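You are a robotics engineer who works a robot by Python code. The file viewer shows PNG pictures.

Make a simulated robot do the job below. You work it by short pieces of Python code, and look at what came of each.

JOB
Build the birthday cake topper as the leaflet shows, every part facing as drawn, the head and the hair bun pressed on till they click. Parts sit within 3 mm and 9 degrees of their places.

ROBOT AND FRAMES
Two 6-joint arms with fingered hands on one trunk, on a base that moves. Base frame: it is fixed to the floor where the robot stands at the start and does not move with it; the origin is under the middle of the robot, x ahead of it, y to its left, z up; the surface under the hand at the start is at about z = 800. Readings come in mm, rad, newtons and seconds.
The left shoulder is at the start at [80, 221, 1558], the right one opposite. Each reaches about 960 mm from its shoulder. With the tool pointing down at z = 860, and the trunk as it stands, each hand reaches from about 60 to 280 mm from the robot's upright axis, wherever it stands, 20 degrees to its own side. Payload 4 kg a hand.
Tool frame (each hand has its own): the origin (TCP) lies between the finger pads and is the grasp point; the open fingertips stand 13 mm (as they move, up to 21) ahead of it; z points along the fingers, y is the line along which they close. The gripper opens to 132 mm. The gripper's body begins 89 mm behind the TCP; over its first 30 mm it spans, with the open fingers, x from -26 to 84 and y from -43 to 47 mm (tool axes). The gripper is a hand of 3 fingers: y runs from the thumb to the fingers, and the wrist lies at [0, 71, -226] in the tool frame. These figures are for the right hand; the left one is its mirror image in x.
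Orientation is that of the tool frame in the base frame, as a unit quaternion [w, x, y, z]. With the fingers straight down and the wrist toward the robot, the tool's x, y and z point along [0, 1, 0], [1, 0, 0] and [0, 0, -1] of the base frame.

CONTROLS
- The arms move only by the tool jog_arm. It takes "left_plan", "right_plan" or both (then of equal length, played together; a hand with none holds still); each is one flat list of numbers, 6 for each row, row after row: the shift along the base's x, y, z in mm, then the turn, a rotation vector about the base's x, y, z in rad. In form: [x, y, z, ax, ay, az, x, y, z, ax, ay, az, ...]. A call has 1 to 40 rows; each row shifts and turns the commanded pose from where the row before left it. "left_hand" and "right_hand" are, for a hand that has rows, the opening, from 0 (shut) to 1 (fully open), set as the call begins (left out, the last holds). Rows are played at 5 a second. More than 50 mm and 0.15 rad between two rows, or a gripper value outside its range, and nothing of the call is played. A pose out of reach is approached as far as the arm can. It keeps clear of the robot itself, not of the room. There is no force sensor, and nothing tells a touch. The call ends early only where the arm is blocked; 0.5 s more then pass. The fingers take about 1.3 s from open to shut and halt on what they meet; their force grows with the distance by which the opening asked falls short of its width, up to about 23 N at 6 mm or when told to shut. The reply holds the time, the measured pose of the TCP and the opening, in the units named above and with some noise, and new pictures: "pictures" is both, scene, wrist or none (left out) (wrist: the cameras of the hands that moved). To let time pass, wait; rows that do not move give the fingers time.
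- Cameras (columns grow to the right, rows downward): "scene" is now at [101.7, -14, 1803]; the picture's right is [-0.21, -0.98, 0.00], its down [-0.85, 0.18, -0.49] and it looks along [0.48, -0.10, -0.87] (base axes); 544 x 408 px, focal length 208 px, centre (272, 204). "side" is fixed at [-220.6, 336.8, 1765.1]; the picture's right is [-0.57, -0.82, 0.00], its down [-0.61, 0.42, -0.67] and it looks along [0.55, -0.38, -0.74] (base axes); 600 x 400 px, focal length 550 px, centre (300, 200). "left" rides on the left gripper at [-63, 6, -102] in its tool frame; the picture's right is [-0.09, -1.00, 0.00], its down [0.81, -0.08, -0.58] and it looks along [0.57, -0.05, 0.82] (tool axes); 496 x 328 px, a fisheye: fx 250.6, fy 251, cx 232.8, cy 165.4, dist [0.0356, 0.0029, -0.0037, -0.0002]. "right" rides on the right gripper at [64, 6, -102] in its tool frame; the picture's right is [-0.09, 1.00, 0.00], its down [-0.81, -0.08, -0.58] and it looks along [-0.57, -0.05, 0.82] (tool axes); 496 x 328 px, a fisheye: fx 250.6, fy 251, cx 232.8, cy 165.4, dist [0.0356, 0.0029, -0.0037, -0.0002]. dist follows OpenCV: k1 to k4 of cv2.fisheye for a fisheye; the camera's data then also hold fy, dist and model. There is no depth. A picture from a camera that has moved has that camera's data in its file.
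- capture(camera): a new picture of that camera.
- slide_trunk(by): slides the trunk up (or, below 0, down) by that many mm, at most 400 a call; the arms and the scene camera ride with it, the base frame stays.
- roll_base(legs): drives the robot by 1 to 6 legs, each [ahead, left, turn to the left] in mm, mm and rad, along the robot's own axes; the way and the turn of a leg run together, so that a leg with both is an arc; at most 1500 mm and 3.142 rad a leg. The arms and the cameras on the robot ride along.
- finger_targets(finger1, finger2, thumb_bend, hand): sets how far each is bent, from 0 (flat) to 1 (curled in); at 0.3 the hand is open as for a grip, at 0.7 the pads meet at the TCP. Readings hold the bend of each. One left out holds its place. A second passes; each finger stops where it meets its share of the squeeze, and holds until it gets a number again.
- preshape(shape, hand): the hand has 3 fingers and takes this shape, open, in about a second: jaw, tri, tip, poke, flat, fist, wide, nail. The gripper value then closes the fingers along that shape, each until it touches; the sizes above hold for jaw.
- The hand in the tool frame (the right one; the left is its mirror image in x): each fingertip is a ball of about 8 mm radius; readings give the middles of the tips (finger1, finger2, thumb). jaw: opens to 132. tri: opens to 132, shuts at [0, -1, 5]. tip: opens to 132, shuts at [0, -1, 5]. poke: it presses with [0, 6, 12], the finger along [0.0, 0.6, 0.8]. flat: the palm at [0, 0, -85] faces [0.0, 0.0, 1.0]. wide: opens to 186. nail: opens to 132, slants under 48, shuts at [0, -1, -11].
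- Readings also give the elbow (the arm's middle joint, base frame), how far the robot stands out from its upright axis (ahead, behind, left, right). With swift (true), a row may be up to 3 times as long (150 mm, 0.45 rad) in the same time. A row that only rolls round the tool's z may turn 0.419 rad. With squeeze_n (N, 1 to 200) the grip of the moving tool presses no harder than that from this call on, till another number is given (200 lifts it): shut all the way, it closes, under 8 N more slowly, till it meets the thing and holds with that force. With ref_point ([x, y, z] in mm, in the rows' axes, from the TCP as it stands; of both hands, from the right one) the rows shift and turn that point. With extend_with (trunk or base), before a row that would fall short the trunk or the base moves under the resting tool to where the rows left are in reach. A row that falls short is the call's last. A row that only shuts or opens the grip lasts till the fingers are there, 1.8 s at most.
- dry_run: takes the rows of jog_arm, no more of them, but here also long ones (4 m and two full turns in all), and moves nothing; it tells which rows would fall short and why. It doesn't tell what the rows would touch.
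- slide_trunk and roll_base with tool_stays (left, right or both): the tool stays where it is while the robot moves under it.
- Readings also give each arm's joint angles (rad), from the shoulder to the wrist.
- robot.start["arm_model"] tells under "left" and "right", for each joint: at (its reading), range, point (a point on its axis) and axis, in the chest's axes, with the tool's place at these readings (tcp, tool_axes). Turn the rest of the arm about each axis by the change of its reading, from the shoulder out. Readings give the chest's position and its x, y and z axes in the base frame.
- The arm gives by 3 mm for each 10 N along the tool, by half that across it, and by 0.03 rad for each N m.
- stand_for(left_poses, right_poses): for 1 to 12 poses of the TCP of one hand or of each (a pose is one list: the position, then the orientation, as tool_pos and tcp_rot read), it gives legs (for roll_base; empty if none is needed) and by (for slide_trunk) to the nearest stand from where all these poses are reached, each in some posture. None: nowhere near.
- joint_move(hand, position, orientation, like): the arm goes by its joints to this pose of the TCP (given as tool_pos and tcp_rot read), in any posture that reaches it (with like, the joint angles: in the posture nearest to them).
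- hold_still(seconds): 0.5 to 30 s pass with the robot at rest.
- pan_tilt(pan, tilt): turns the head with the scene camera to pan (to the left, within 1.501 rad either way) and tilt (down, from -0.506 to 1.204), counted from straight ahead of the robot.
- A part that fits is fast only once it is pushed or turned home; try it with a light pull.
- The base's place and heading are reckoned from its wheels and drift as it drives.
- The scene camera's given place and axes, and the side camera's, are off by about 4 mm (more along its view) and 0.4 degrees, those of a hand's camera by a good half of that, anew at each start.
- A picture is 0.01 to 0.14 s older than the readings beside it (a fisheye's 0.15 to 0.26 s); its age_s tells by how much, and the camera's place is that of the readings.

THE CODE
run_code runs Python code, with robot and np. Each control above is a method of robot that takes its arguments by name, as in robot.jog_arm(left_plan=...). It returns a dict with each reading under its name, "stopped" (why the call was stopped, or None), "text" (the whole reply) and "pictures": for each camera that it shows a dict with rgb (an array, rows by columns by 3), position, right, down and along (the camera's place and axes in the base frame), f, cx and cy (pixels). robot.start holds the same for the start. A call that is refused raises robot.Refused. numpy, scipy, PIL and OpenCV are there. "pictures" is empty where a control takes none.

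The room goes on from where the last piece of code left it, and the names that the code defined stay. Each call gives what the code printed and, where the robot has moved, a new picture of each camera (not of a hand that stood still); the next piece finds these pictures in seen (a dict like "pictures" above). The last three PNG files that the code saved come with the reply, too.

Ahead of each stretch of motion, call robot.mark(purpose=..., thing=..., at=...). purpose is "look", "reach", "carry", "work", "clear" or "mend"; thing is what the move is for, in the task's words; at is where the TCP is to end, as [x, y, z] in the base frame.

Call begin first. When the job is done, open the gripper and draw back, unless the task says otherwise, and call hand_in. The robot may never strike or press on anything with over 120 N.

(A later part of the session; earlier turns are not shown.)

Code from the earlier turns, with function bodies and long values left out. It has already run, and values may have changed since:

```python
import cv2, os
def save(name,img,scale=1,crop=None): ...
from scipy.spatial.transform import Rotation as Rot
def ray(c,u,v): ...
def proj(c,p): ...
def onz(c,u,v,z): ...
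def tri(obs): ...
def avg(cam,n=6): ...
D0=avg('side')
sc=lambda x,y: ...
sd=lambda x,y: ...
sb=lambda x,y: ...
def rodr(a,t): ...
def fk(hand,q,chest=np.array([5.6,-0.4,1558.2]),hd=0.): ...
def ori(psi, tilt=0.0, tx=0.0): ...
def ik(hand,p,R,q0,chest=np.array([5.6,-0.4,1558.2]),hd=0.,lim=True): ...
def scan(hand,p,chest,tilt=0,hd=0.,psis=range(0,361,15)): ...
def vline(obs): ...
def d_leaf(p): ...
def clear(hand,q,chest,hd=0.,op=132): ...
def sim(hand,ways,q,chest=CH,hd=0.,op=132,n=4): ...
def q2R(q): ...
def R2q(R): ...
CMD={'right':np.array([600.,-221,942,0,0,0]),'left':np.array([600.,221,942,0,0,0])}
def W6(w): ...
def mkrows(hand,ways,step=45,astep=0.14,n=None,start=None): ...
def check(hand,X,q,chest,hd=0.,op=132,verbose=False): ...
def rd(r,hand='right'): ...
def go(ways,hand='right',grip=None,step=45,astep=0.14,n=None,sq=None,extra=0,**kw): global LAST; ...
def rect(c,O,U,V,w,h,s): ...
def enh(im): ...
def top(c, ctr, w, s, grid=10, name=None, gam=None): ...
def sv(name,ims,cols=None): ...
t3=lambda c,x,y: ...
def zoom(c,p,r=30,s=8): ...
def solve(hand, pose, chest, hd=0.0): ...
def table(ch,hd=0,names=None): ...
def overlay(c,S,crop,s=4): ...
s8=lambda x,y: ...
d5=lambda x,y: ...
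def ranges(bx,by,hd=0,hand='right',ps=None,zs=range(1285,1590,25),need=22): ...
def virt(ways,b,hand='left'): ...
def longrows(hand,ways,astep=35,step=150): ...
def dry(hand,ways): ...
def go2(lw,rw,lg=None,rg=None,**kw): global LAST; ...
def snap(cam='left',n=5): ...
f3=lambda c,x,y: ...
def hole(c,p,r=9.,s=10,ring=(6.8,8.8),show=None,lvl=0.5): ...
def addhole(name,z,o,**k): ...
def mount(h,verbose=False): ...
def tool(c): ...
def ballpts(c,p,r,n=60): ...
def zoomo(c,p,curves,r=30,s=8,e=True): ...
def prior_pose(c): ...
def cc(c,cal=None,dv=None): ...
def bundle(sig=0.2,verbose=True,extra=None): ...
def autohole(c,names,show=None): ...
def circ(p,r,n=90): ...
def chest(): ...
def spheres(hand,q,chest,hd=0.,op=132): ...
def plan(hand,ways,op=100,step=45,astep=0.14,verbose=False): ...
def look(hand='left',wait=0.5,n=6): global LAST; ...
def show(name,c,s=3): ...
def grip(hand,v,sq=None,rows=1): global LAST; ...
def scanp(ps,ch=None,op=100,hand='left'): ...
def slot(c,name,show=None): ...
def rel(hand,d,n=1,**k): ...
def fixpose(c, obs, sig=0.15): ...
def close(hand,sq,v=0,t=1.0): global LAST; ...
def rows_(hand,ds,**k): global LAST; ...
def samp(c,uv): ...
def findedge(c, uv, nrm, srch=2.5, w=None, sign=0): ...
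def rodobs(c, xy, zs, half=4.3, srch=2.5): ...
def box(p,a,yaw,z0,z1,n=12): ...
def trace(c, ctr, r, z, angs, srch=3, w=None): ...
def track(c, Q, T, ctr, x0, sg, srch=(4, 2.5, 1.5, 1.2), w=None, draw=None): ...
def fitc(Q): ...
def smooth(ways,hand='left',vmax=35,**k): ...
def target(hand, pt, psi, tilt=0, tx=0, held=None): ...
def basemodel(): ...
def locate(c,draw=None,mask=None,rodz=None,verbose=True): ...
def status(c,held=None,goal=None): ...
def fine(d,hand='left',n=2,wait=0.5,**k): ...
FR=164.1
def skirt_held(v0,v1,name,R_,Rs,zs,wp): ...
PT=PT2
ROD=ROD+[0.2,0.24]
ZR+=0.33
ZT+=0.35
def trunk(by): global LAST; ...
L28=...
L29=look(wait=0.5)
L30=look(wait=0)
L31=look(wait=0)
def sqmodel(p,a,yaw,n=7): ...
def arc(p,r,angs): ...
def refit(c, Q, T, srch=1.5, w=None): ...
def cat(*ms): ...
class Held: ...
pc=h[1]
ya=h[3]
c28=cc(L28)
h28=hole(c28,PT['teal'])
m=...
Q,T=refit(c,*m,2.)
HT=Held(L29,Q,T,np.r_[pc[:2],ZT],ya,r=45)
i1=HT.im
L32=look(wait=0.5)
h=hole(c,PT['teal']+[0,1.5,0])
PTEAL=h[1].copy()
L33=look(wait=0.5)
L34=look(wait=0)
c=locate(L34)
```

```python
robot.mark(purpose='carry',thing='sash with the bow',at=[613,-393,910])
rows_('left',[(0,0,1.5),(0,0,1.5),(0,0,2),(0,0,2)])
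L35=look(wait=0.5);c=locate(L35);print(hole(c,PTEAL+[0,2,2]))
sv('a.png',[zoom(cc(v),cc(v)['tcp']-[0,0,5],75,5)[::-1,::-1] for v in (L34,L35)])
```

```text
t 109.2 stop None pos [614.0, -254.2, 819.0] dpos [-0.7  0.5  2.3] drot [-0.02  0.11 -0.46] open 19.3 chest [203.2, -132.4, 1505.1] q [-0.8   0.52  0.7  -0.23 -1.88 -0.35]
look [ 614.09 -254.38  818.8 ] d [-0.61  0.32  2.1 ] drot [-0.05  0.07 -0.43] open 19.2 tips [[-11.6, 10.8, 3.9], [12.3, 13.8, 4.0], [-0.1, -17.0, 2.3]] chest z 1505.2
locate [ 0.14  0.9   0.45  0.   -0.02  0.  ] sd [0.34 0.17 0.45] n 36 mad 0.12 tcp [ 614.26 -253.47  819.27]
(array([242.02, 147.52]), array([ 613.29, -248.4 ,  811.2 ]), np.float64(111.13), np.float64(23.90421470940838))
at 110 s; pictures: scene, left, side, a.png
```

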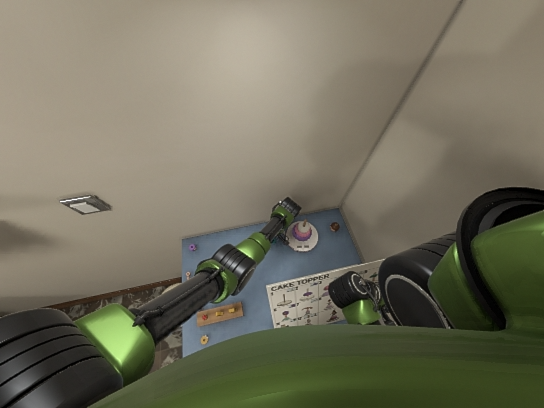

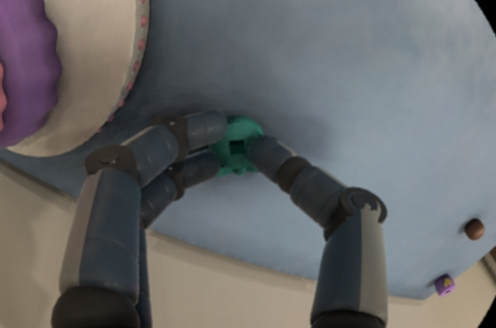

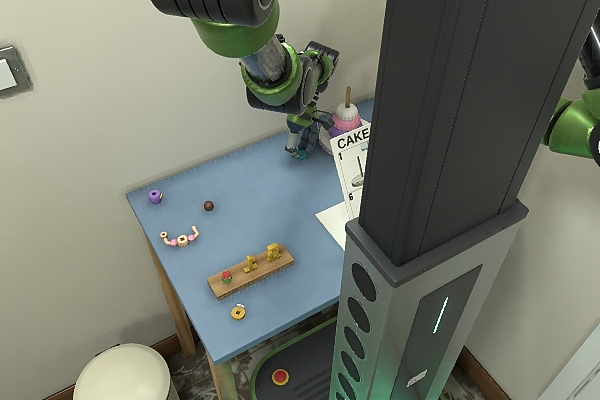

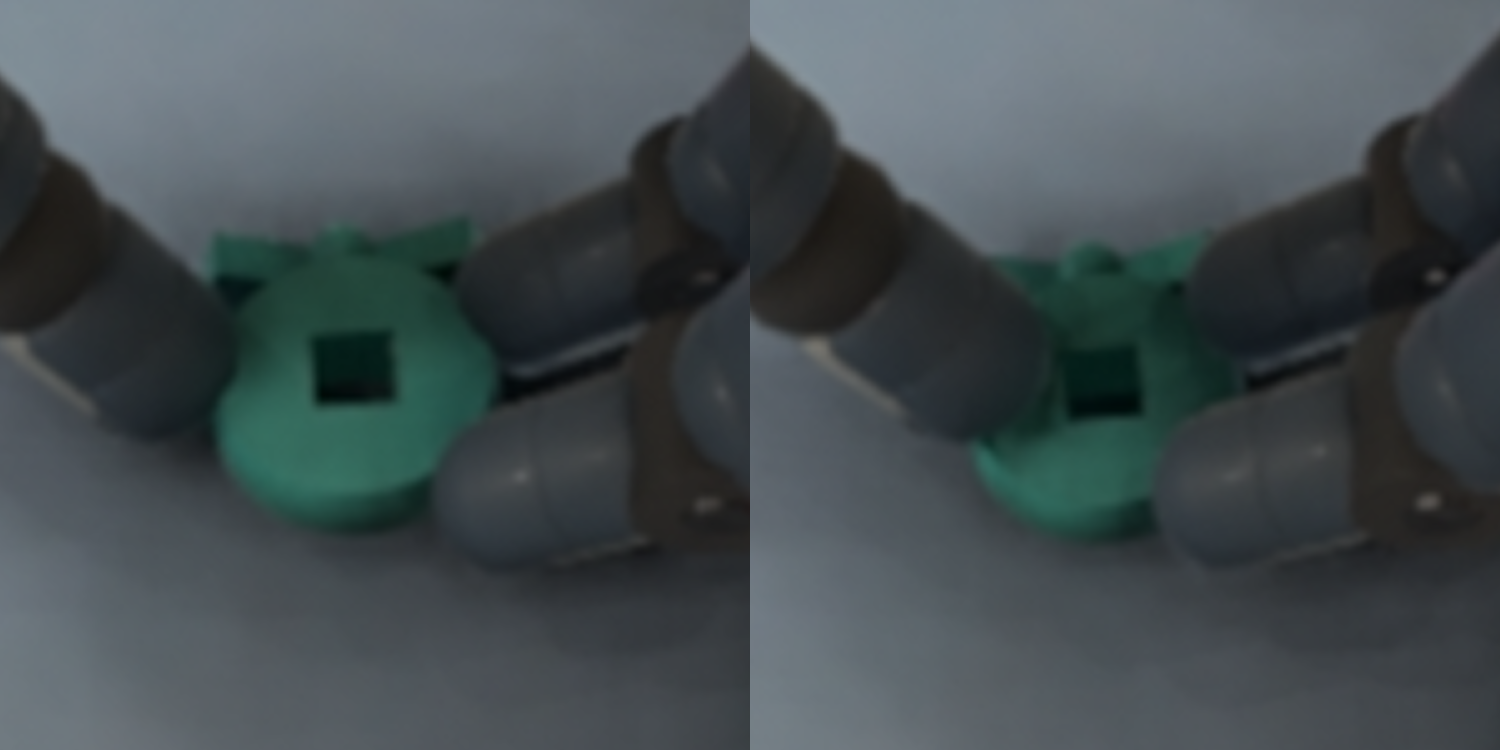

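```python
rows_('left',[(0,0,2.5),(0,0,2.5)])
L36=look(wait=0.5);c=locate(L36)
D7=snap('side',8)
sv('a.png',[zoom(cc(v),cc(v)['tcp']-[0,0,5],50,7)[::-1,::-1] for v in (L35,L36)]+[zoom(D0,PT['teal'],25,14),zoom(D7,PT['teal'],25,14)],2)
```

```text
t 110.5 stop None pos [613.4, -254.9, 822.9] dpos [-1.3 -0.2  1.2] drot [-0.13  0.09 -0.46] open 19.0 chest [203.1, -132.2, 1505.1] q [-0.8   0.51  0.73 -0.23 -1.9  -0.35]
look [ 613.47 -254.38  823.23] d [-1.23  0.32  1.53] drot [-0.    0.14 -0.41] open 19.0 tips [[-11.6, 10.8, 3.9], [12.3, 13.8, 4.0], [-0.1, -17.0, 2.3]] chest z 1505.2
locate [-0.21  0.7   0.44 -0.   -0.02 -0.  ] sd [0.33 0.17 0.45] n 35 mad 0.116 tcp [ 613.3  -253.68  823.68]
at 111 s; pictures: scene, left, side, a.png
```

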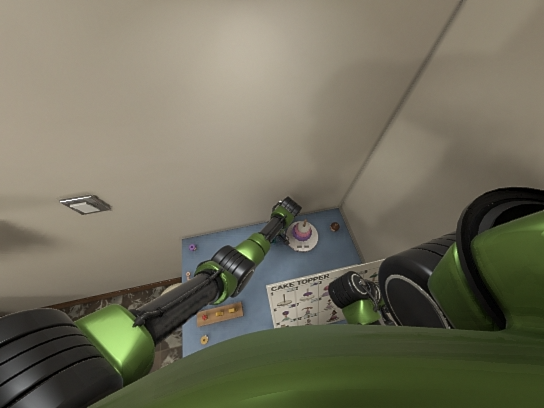

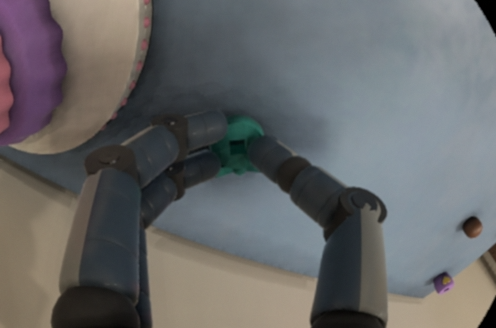

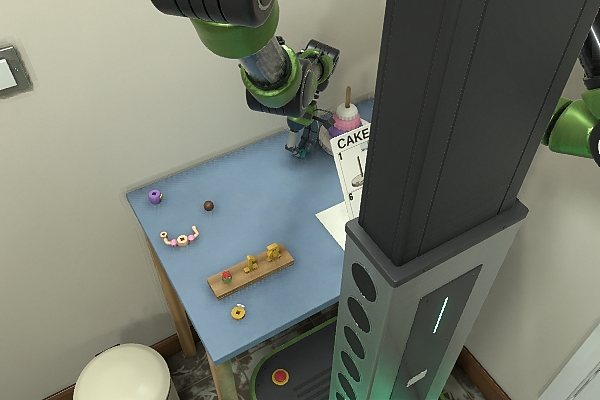

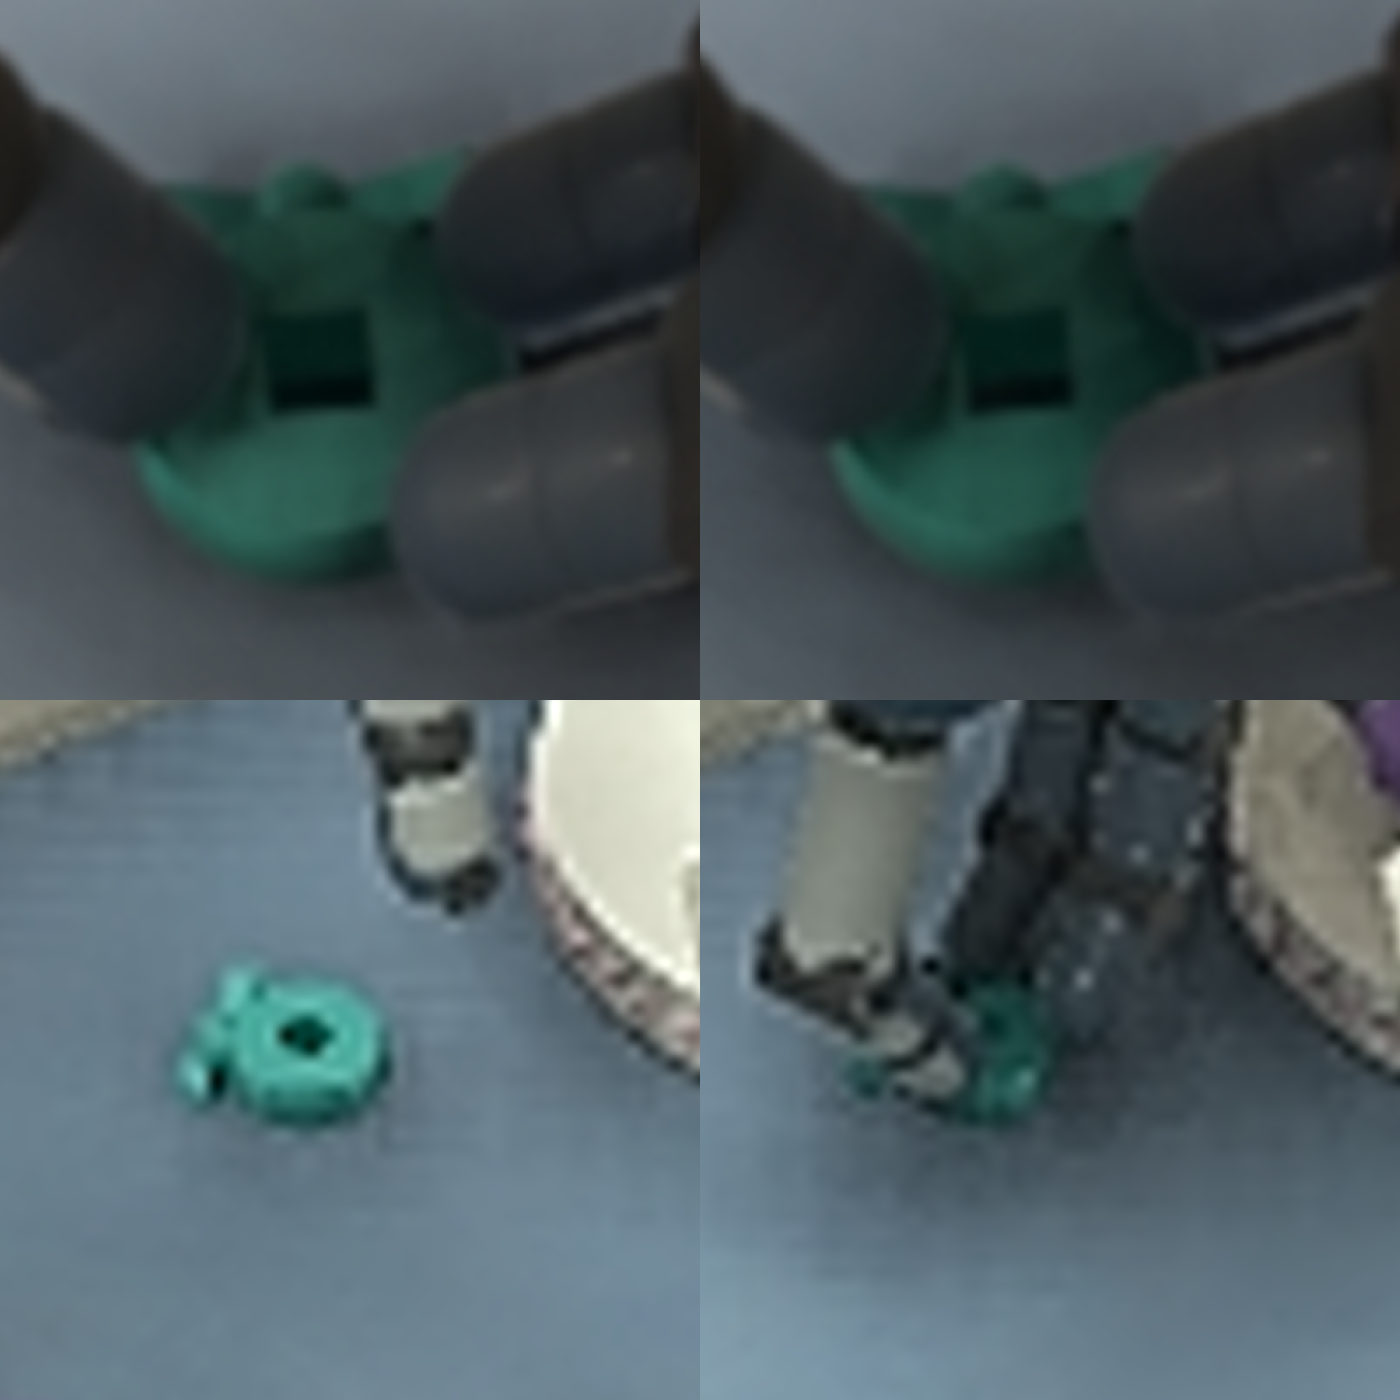

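```python
L36=look(wait=0,n=16);c=locate(L36)
def big(c,p,r,s,gam=0.6):
    im=zoom(c,p,r,s).astype(float);lo,hi=np.percentile(im,0.2),np.percentile(im,99)
    return (255*np.clip((im-lo)/(hi-lo),0,1)**gam).astype(np.uint8)
def bigo(c,p,curves,r=40,s=12,gam=0.7):
    u,v=proj(c,p);im=big(c,p,r,s,gam).copy()
    for pts,col in curves:
        for a in proj(c,pts):
            x=(a-[u-r,v-r])*s;cv2.circle(im,(int(round(x[0])),int(round(x[1]))),1,col,-1)
    return im[::-1,::-1]
c33=cc(L33);p33=hole(c33,PTEAL)[1]
def ringcurves(p,Rm,r=14.1,h=10,a=4.2):
    f=lambda P_:P_@Rm.T+p
    return [(f(circ([0,0,h],r)),(255,0,0)),(f(circ([0,0,0],r)),(255,255,0)),(f(box([0,0],a,0,0,h)),(255,0,255)),(f(box([0,0],a,0,0,0)),(0,0,255))]
p36=c['tcp']+c['Rt']@[1.5,-2.5,19.5]
sv('a.png',[bigo(c33,p33,ringcurves(p33-[0,0,10],rodr([0,0,1],np.radians(34.7))),r=40,s=11),bigo(c,p36+[0,0,10],[],r=40,s=11)])
```

```text
look [ 613.47 -254.38  823.23] d [-1.23  0.32  1.53] drot [-0.    0.14 -0.41] open 19.0 tips [[-11.6, 10.8, 3.9], [12.3, 13.8, 4.0], [-0.1, -17.0, 2.3]] chest z 1505.2
locate [-0.18  0.7   0.41 -0.   -0.02  0.  ] sd [0.34 0.17 0.45] n 34 mad 0.107 tcp [ 613.32 -253.68  823.65]
at 111 s; pictures: a.png
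```

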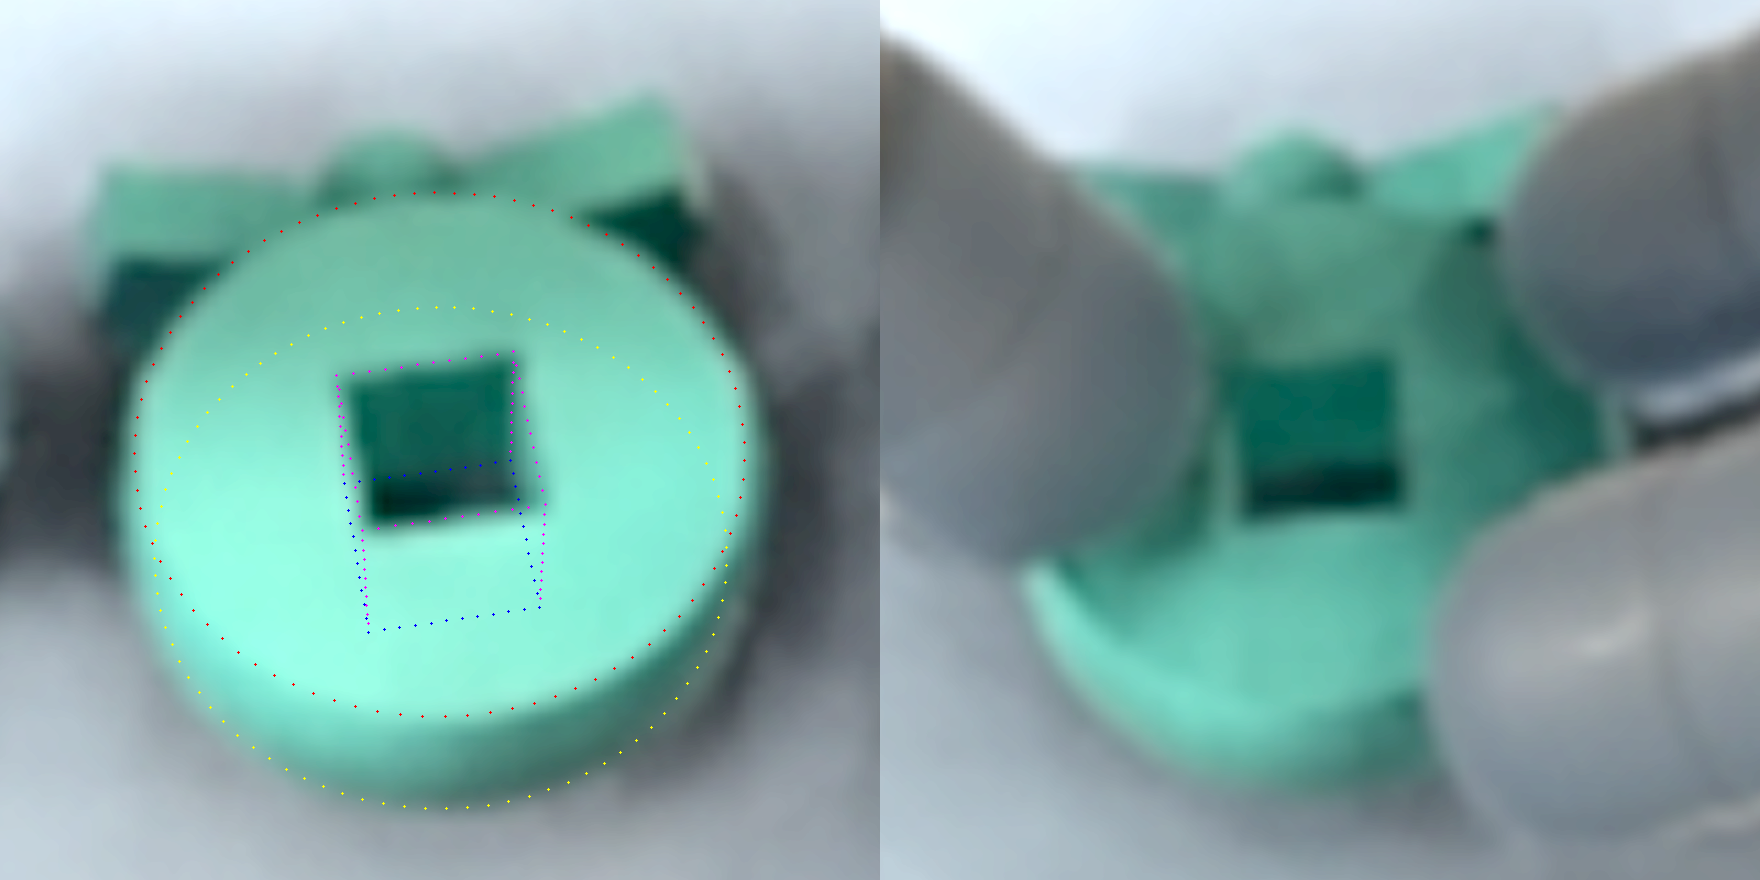

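```python
def pick3(c,p,r,s,pts,z):
    # points given in a flipped bigo picture -> 3D on level z
    u,v=proj(c,p);n=int(2*r*s)
    return np.array([onz(c,u-r+(n-1-x)/s,v-r+(n-1-y)/s,z) for x,y in pts])
def poly(P_,n):
    d=np.r_[0,np.cumsum(np.linalg.norm(np.diff(P_,axis=0),axis=1))];t=np.linspace(0,d[-1],n)
    Q=np.stack([np.interp(t,d,P_[:,k]) for k in range(3)],1);T=np.gradient(Q,axis=0);return Q,T/np.linalg.norm(T,axis=1)[:,None]
pk=lambda pts,z,n:poly(pick3(c33,p33,40,11,pts,z),n)
m=cat(sqmodel(p33,4.1,34.7),pk([(385,487),(480,474)],ZT,5),pk([(170,652),(215,725),(290,780),(370,808),(450,812),(520,800)],ZT+1.5,16),pk([(410,720),(470,716),(530,706)],809.2,6),
      pk([(200,170),(300,182)],807.5,6),pk([(490,158),(630,102)],808.5,8),pk([(330,160),(355,135),(395,127),(430,140)],805.5,7))
Q,T=refit(c33,*m,1.3)
HT=Held(L33,Q,T,p33-[0,0,10.05],34.7,r=40)
# first guess from the hole's picture
u=proj(c,p36+[0,0,10])+[(440-(1320-880))/11,(440-437)/11]
c1=dict(HT.c0);g=onz(c1,*u,p33[2]-4.5);HT.x=np.r_[g-p33,0,0,-6]
HT.see(L36,sg=[3,3,3,5,5,5],srch=(2.5,1.8,1.2,1.0));HT.world(c)
```

```text
track [ 0.03  0.01 -0.05 -0.02 -0.06 -0.02] sd [0.21 0.19 0.39 0.72 0.47 0.39] n 74 / 74 mad px 0.006
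track [ 0.9   1.66 -3.45 -0.02  0.66 -2.56] sd [0.39 0.32 0.71 1.13 0.68 0.54] n 68 / 74 mad px 0.206
in hand [ 1.23 -2.54 18.9 ]
WORLD [ 613.56 -250.88  804.76] minus goal [   0.56  141.75 -151.07] yaw err -131.84 axis lean deg [ 0.87 -0.1 ]
at 111 s; pictures: a.png
```

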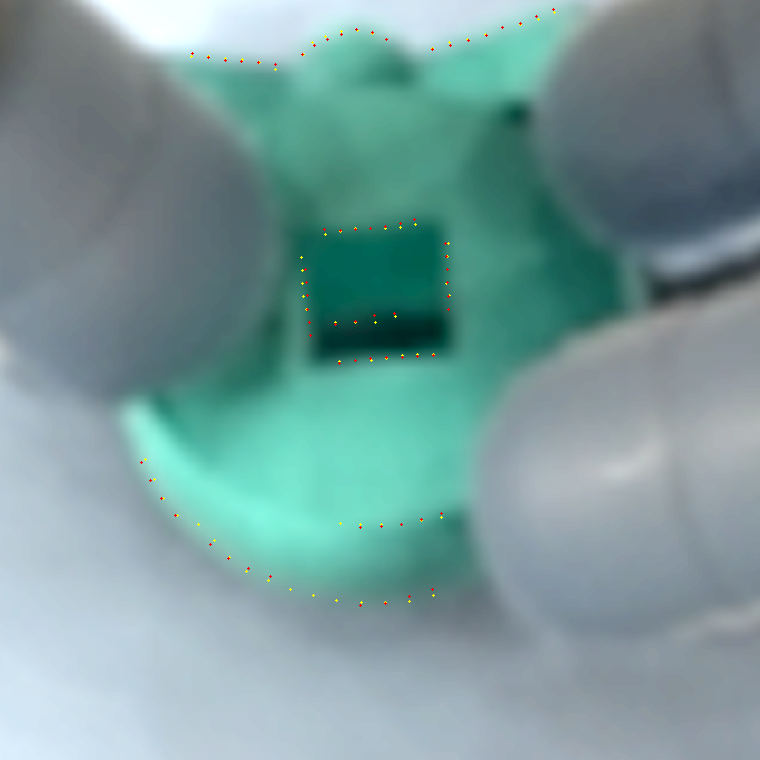

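```python
trunk(55)
HELD=np.array([1.5,-2.6,19.4])
tg=target('left',[*ROD,ZR+4],62.4)-W6((-0.9,-0.3,1.4))
w=[(603,-248,890,-48,0,-8),(590,-255,925,0,0,-14),(600,-320,990,45,0,-4),tg+W6((0,0,15)),tg]
if plan('left',w,op=25,step=32,astep=0.13):
    go(w,'left',step=32,astep=0.13)
    L37=look(wait=0.5,n=10);dr=[];c=locate(L37,dr);HT.see(L37,None,sg=[1,1,.5,2,2,3]);e,dy=HT.world(c);sv('a.png',[dr[0],HT.im]);show('b.png',L37)
```

```text
trunk 1505.2 -> 1555.9
t 112.2 stop None pos [614.5, -254.1, 878.3] dpos [-0.2  0.6  1.6] drot [-0.13  0.09 -0.46] open 19.0 chest [202.5, -132.3, 1555.9] q [-0.8   0.5   0.75 -0.23 -1.91 -0.35]
t 112.2 stop None pos [220.6, -471.8, 1059.8] dpos [-2.24 -1.11 -0.2 ] drot [ 0.15 -0.11 -0.19] open 65.7 chest [202.5, -132.3, 1555.9] q [-0.13 -1.    2.46 -0.92 -1.82 -1.82]
21 rows; clear [ 14. 156.  87.] err 0.0 q [-0.79  0.46  1.11  0.66 -1.34  1.87] | every row is in reach
t 116.9 stop None pos [615.1, -388.8, 978.2] dpos [-1.33  1.92  0.37] drot [ 0.28  0.17 -0.31] open 19.0 chest [202.6, -132.2, 1555.8] q [-0.8   0.45  1.14  0.66 -1.35  1.88]
look [ 615.64 -388.9   978.46] d [-0.79  1.82  0.63] drot [ 0.18  0.14 -0.3 ] open 19.0 tips [[-11.6, 10.8, 3.9], [12.3, 13.8, 4.0], [-0.1, -17.0, 2.3]] chest z 1555.8
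locate [-1.47 -0.72  0.4  -0.02  0.02  0.02] sd [0.35 0.36 0.26] n 91 mad 0.116 tcp [ 614.14 -389.67  978.87]
track [ 1.05  1.42 -3.78 -1.53  0.14 -3.5 ] sd [0.29 0.25 0.54 0.95 0.63 0.54] n 71 / 74 mad px 0.219
in hand [ 1.3  -2.25 19.23]
WORLD [ 611.88 -391.01  959.64] minus goal [-1.12  1.62  3.81] yaw err -0.78 axis lean deg [-1.06 -0.91]
at 117 s; pictures: scene, right, left, side, a.png, b.png
```

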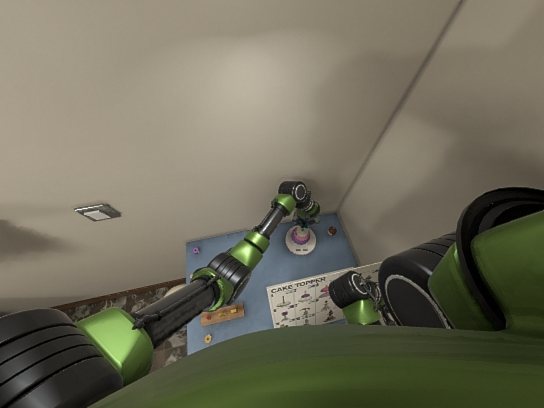

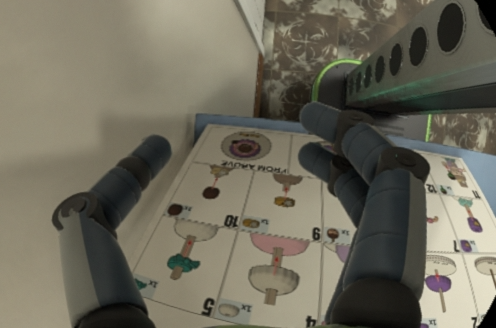

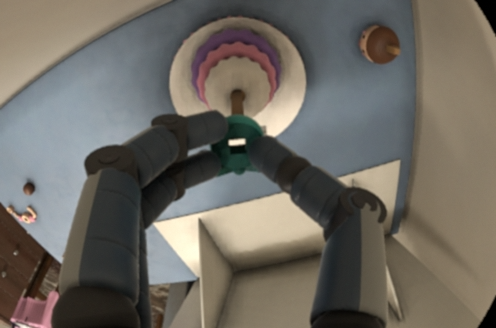

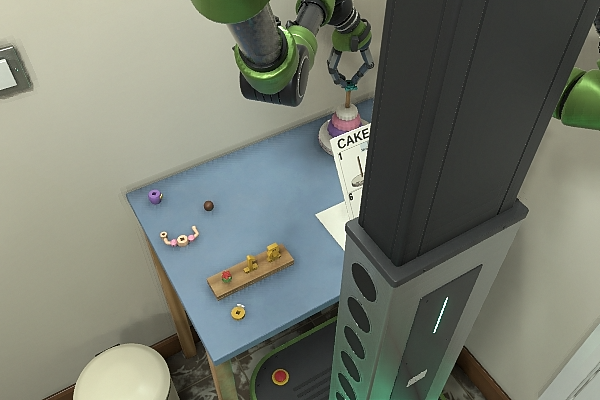

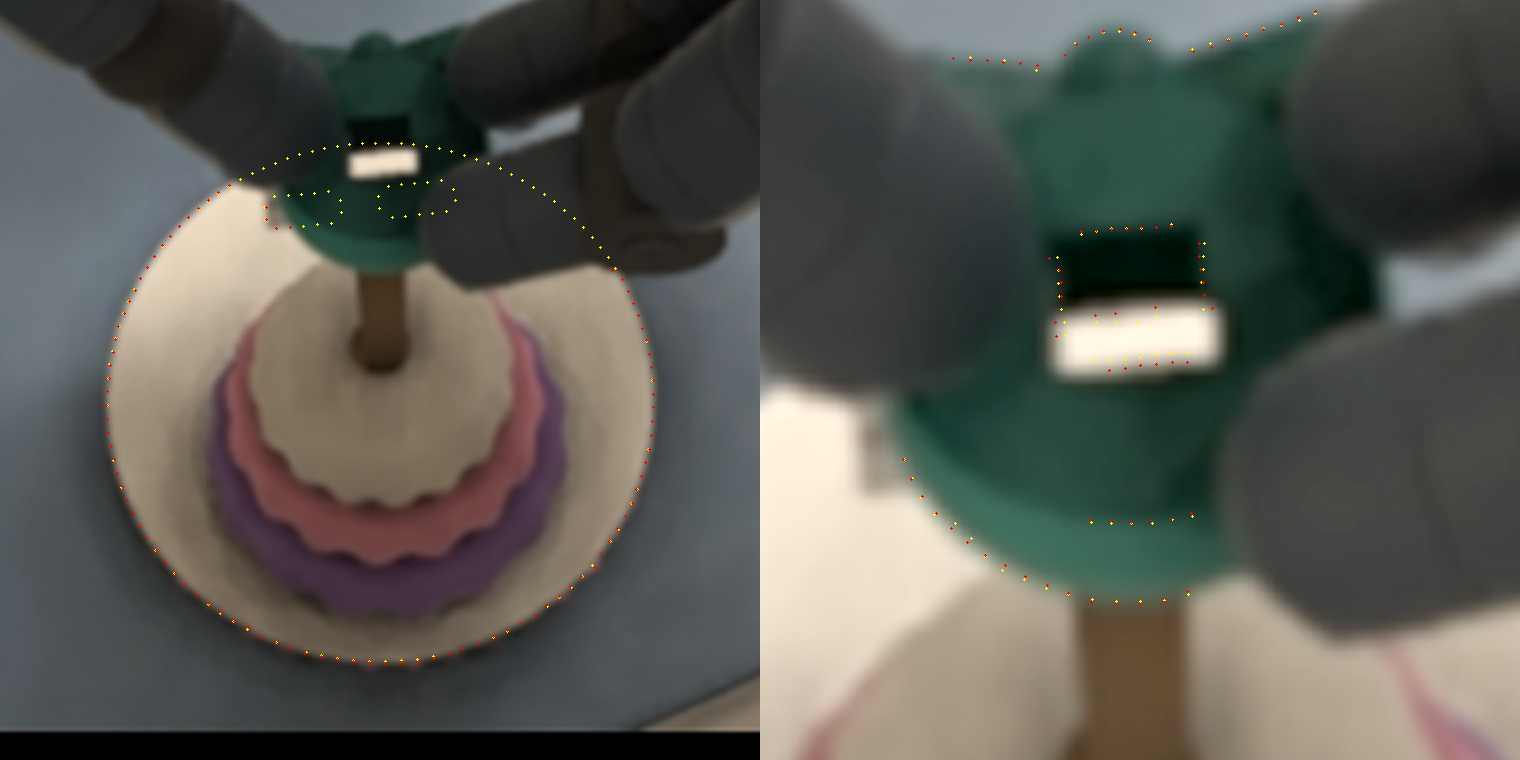

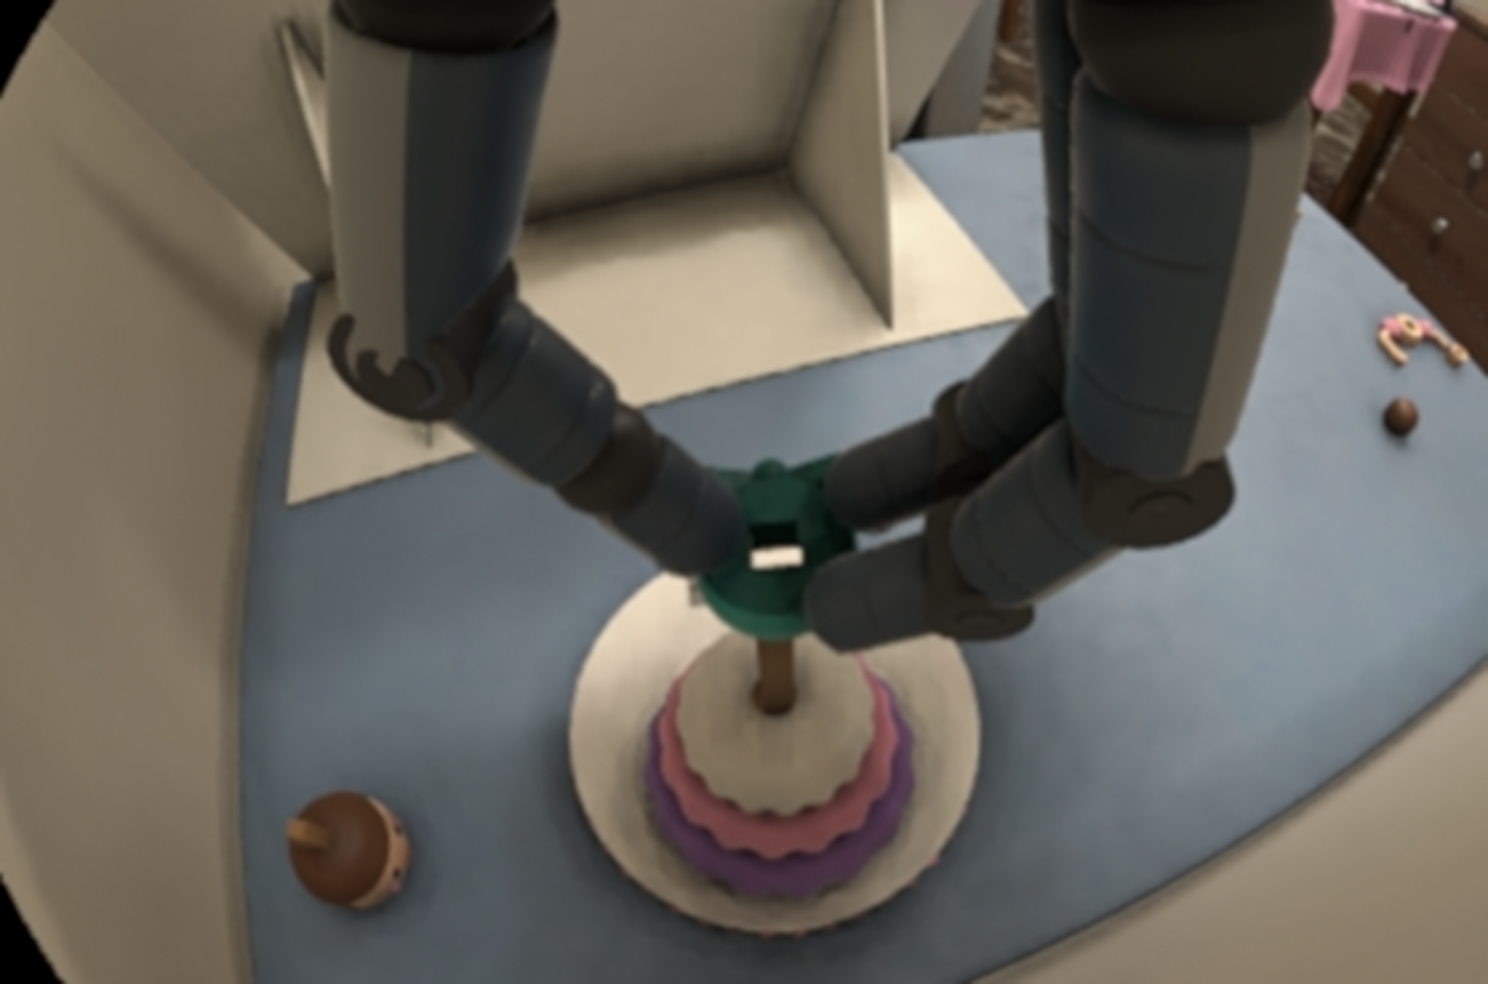

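```python
z,m,wd,lat=rodobs(c,ROD,np.arange(903,925,2.),half=4.3,srch=3);print(np.round(m,2),np.round(wd,2),lat)
def step(H,d,dyaw=0,n=2,sg=[1,1,.5,2,2,3],goal=None,gyaw=None,hand='left',**k):
    rel(hand,(*d,dyaw),n=n);v=look(hand,wait=0.5,n=8);dr=[];c=locate(v,dr,**k);H.see(v,None,sg=sg);e,dy=H.world(c,goal,gyaw);sv('a.png',[dr[0],H.im]);return c,e,dy
c,e,dy=step(HT,(0.9,-1.2,-3.0),0.6)
z,m,wd,lat=rodobs(c,ROD,np.arange(903,922,2.),half=4.3,srch=3);print(np.round(m,2))
```

```text
[-0.3  -0.31 -0.14  0.15  0.23  0.23  0.21  0.16  0.14  0.13  0.12] [10.37  9.79  9.12  8.38  8.15  8.15  8.18  8.2   8.23  8.2   8.16] [0.34 0.94]
t 118.3 stop None pos [614.5, -390.1, 978.4] dpos [-2.83  1.82  3.57] drot [ 0.06 -0.25 -0.41] open 19.0 chest [202.6, -132.5, 1555.8] q [-0.8   0.45  1.14  0.65 -1.34  1.89]
look [ 616.47 -391.29  977.24] d [-0.87  0.63  2.41] drot [ 0.04 -0.23 -0.39] open 19.0 tips [[-11.6, 10.8, 3.9], [12.3, 13.8, 4.0], [-0.1, -17.0, 2.3]] chest z 1555.8
locate [-1.07 -0.   -0.35 -0.    0.01  0.02] sd [0.33 0.32 0.27] n 82 mad 0.089 tcp [ 615.37 -391.32  976.9 ]
track [ 1.11  1.48 -3.85 -2.04  0.17 -3.84] sd [0.25 0.21 0.43 0.87 0.6  0.54] n 71 / 74 mad px 0.256
in hand [ 1.37 -2.29 19.3 ]
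WORLD [ 613.17 -392.7   957.59] minus goal [ 0.17 -0.07  1.76] yaw err -0.62 axis lean deg [-1.85 -1.11]
[-0.34 -0.29  0.13  0.32  0.39  0.44  0.5   0.53  0.54  0.5 ]
at 119 s; pictures: scene, side, a.png
```

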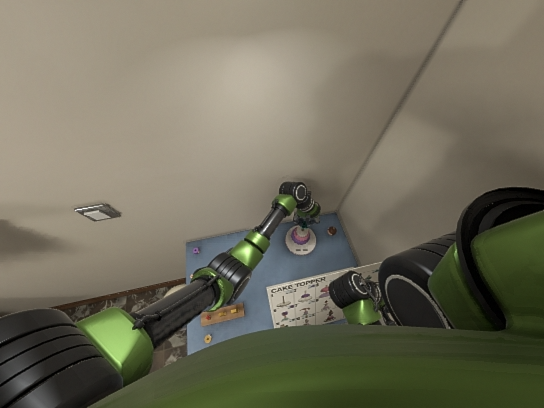

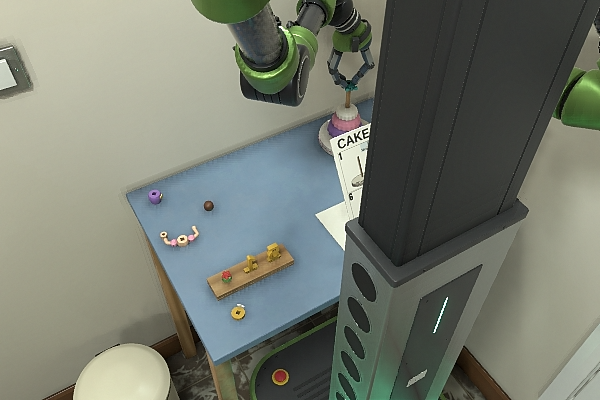

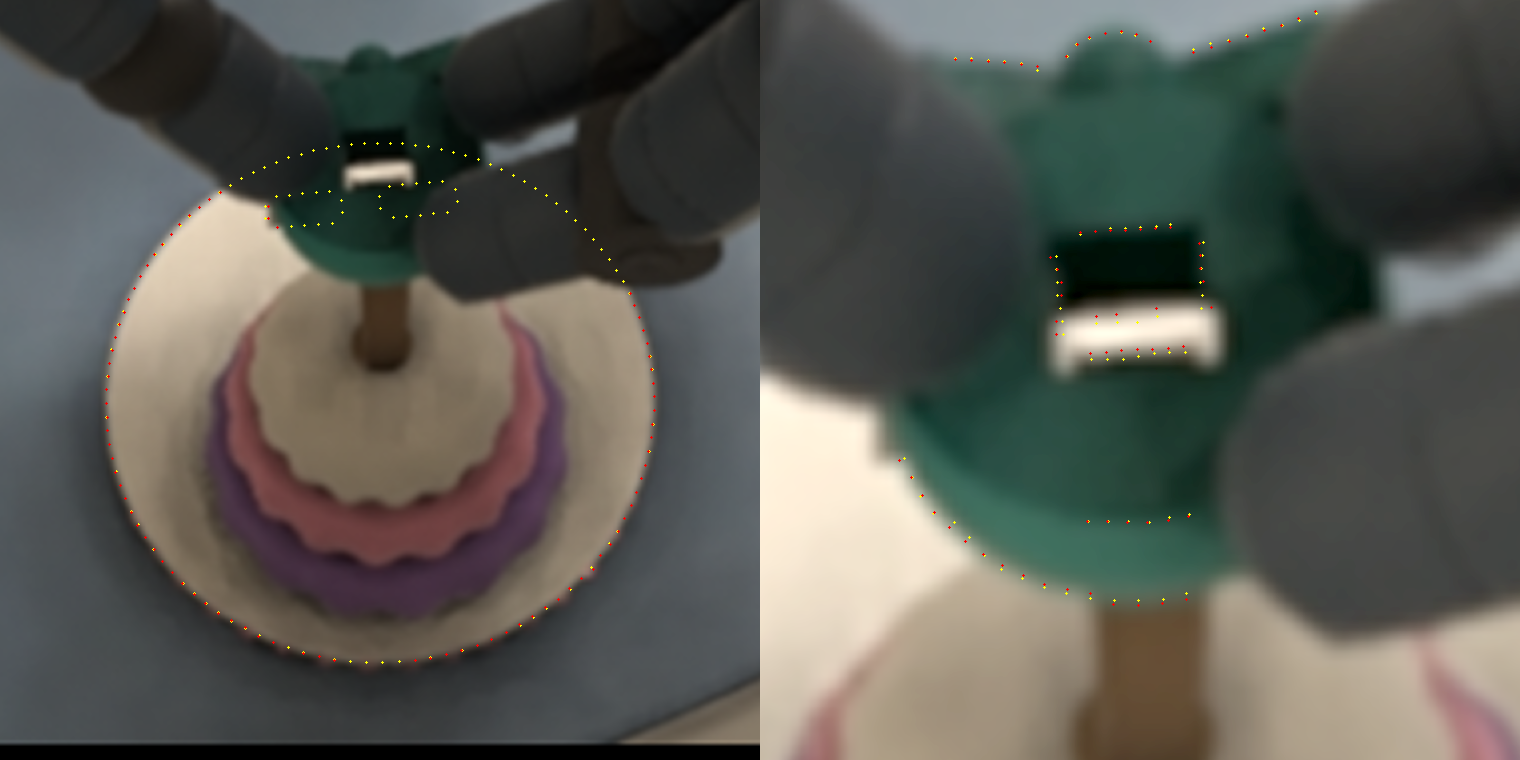

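```python
c,e,dy=step(HT,(0.0,0.1,-7),0.3,n=4)
```

```text
t 120.0 stop None pos [616.9, -391.6, 970.5] dpos [-0.43  0.22  2.67] drot [ 0.31 -0.19 -0.71] open 19.0 chest [202.6, -131.0, 1557.4] q [-0.8   0.46  1.11  0.66 -1.32  1.87]
look [ 617.11 -391.9   969.91] d [-0.23 -0.08  2.08] drot [ 0.21 -0.16 -0.69] open 19.0 tips [[-11.6, 10.8, 3.9], [12.3, 13.8, 4.0], [-0.1, -17.0, 2.3]] chest z 1557.4
locate [-1.37  0.1   0.68 -0.    0.02  0.01] sd [0.34 0.32 0.28] n 86 mad 0.102 tcp [ 615.7  -391.81  970.61]
track [ 1.28  1.37 -3.97 -1.73 -0.3  -3.62] sd [0.25 0.21 0.43 0.82 0.56 0.48] n 70 / 74 mad px 0.211
in hand [ 1.49 -2.13 19.42]
WORLD [ 613.44 -392.95  951.17] minus goal [ 0.44 -0.32 -4.66] yaw err -0.4 axis lean deg [-1.22 -1.42]
at 120 s; pictures: scene, left, side, a.png
```

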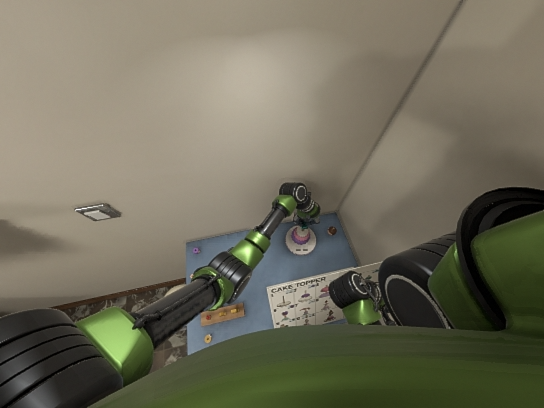

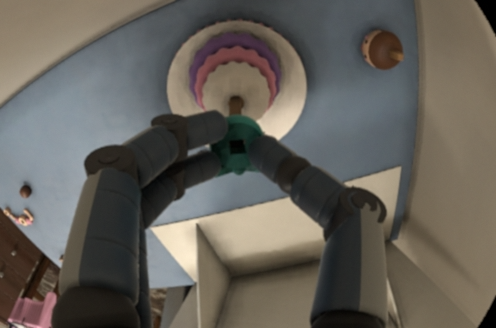

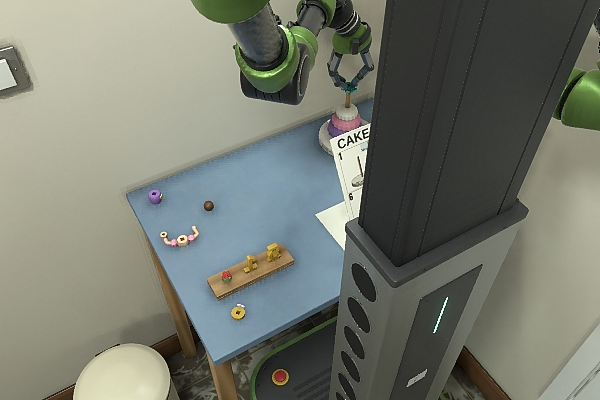

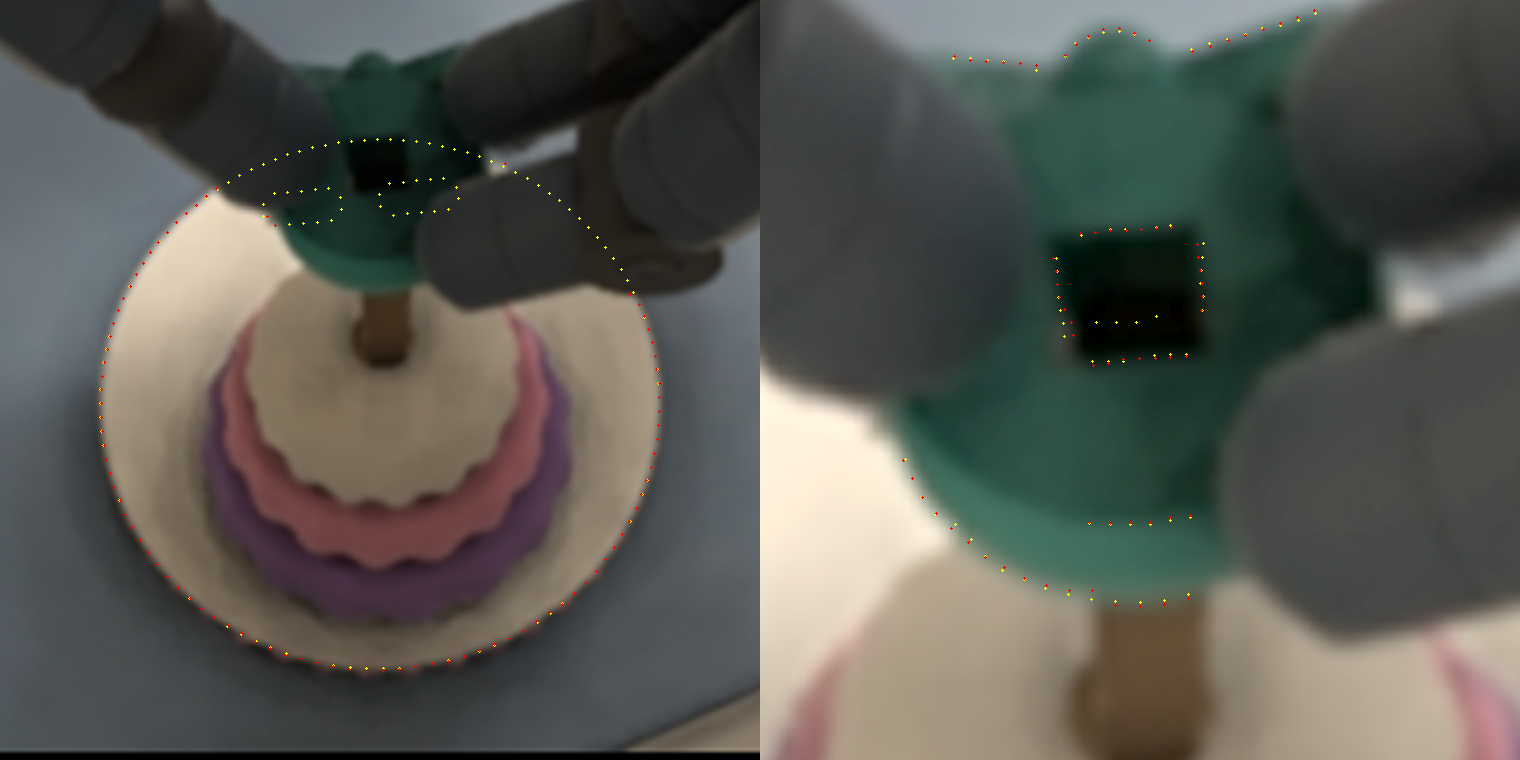

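```python
c,e,dy=step(HT,(-0.1,0.2,-55.4),0,n=8);show('b.png',c)
```

```text
t 122.4 stop None pos [616.3, -391.7, 915.6] dpos [-0.93 -0.08  3.17] drot [ 0.31 -0.19 -0.71] open 18.8 chest [202.6, -131.5, 1557.4] q [-0.8   0.5   0.88  0.7  -1.17  1.75]
look [ 616.5  -392.27  915.67] d [-0.73 -0.65  3.24] drot [ 0.11 -0.21 -0.72] open 18.8 tips [[-11.6, 10.8, 3.9], [12.3, 13.8, 4.0], [-0.1, -17.0, 2.3]] chest z 1557.4
locate [-0.94  0.84  0.3  -0.01 -0.01 -0.  ] sd [0.26 0.28 0.21] n 83 mad 0.118 tcp [ 615.59 -391.43  915.95]
track [ 1.07  1.59 -4.12 -2.71  0.21 -4.83] sd [0.25 0.25 0.47 1.07 0.7  0.68] n 59 / 74 mad px 0.227
in hand [ 1.38 -2.41 19.57]
WORLD [ 613.34 -392.9   896.37] minus goal [  0.34  -0.27 -59.46] yaw err -1.68 axis lean deg [-2.4  -1.55]
at 123 s; pictures: scene, left, side, a.png, b.png
```

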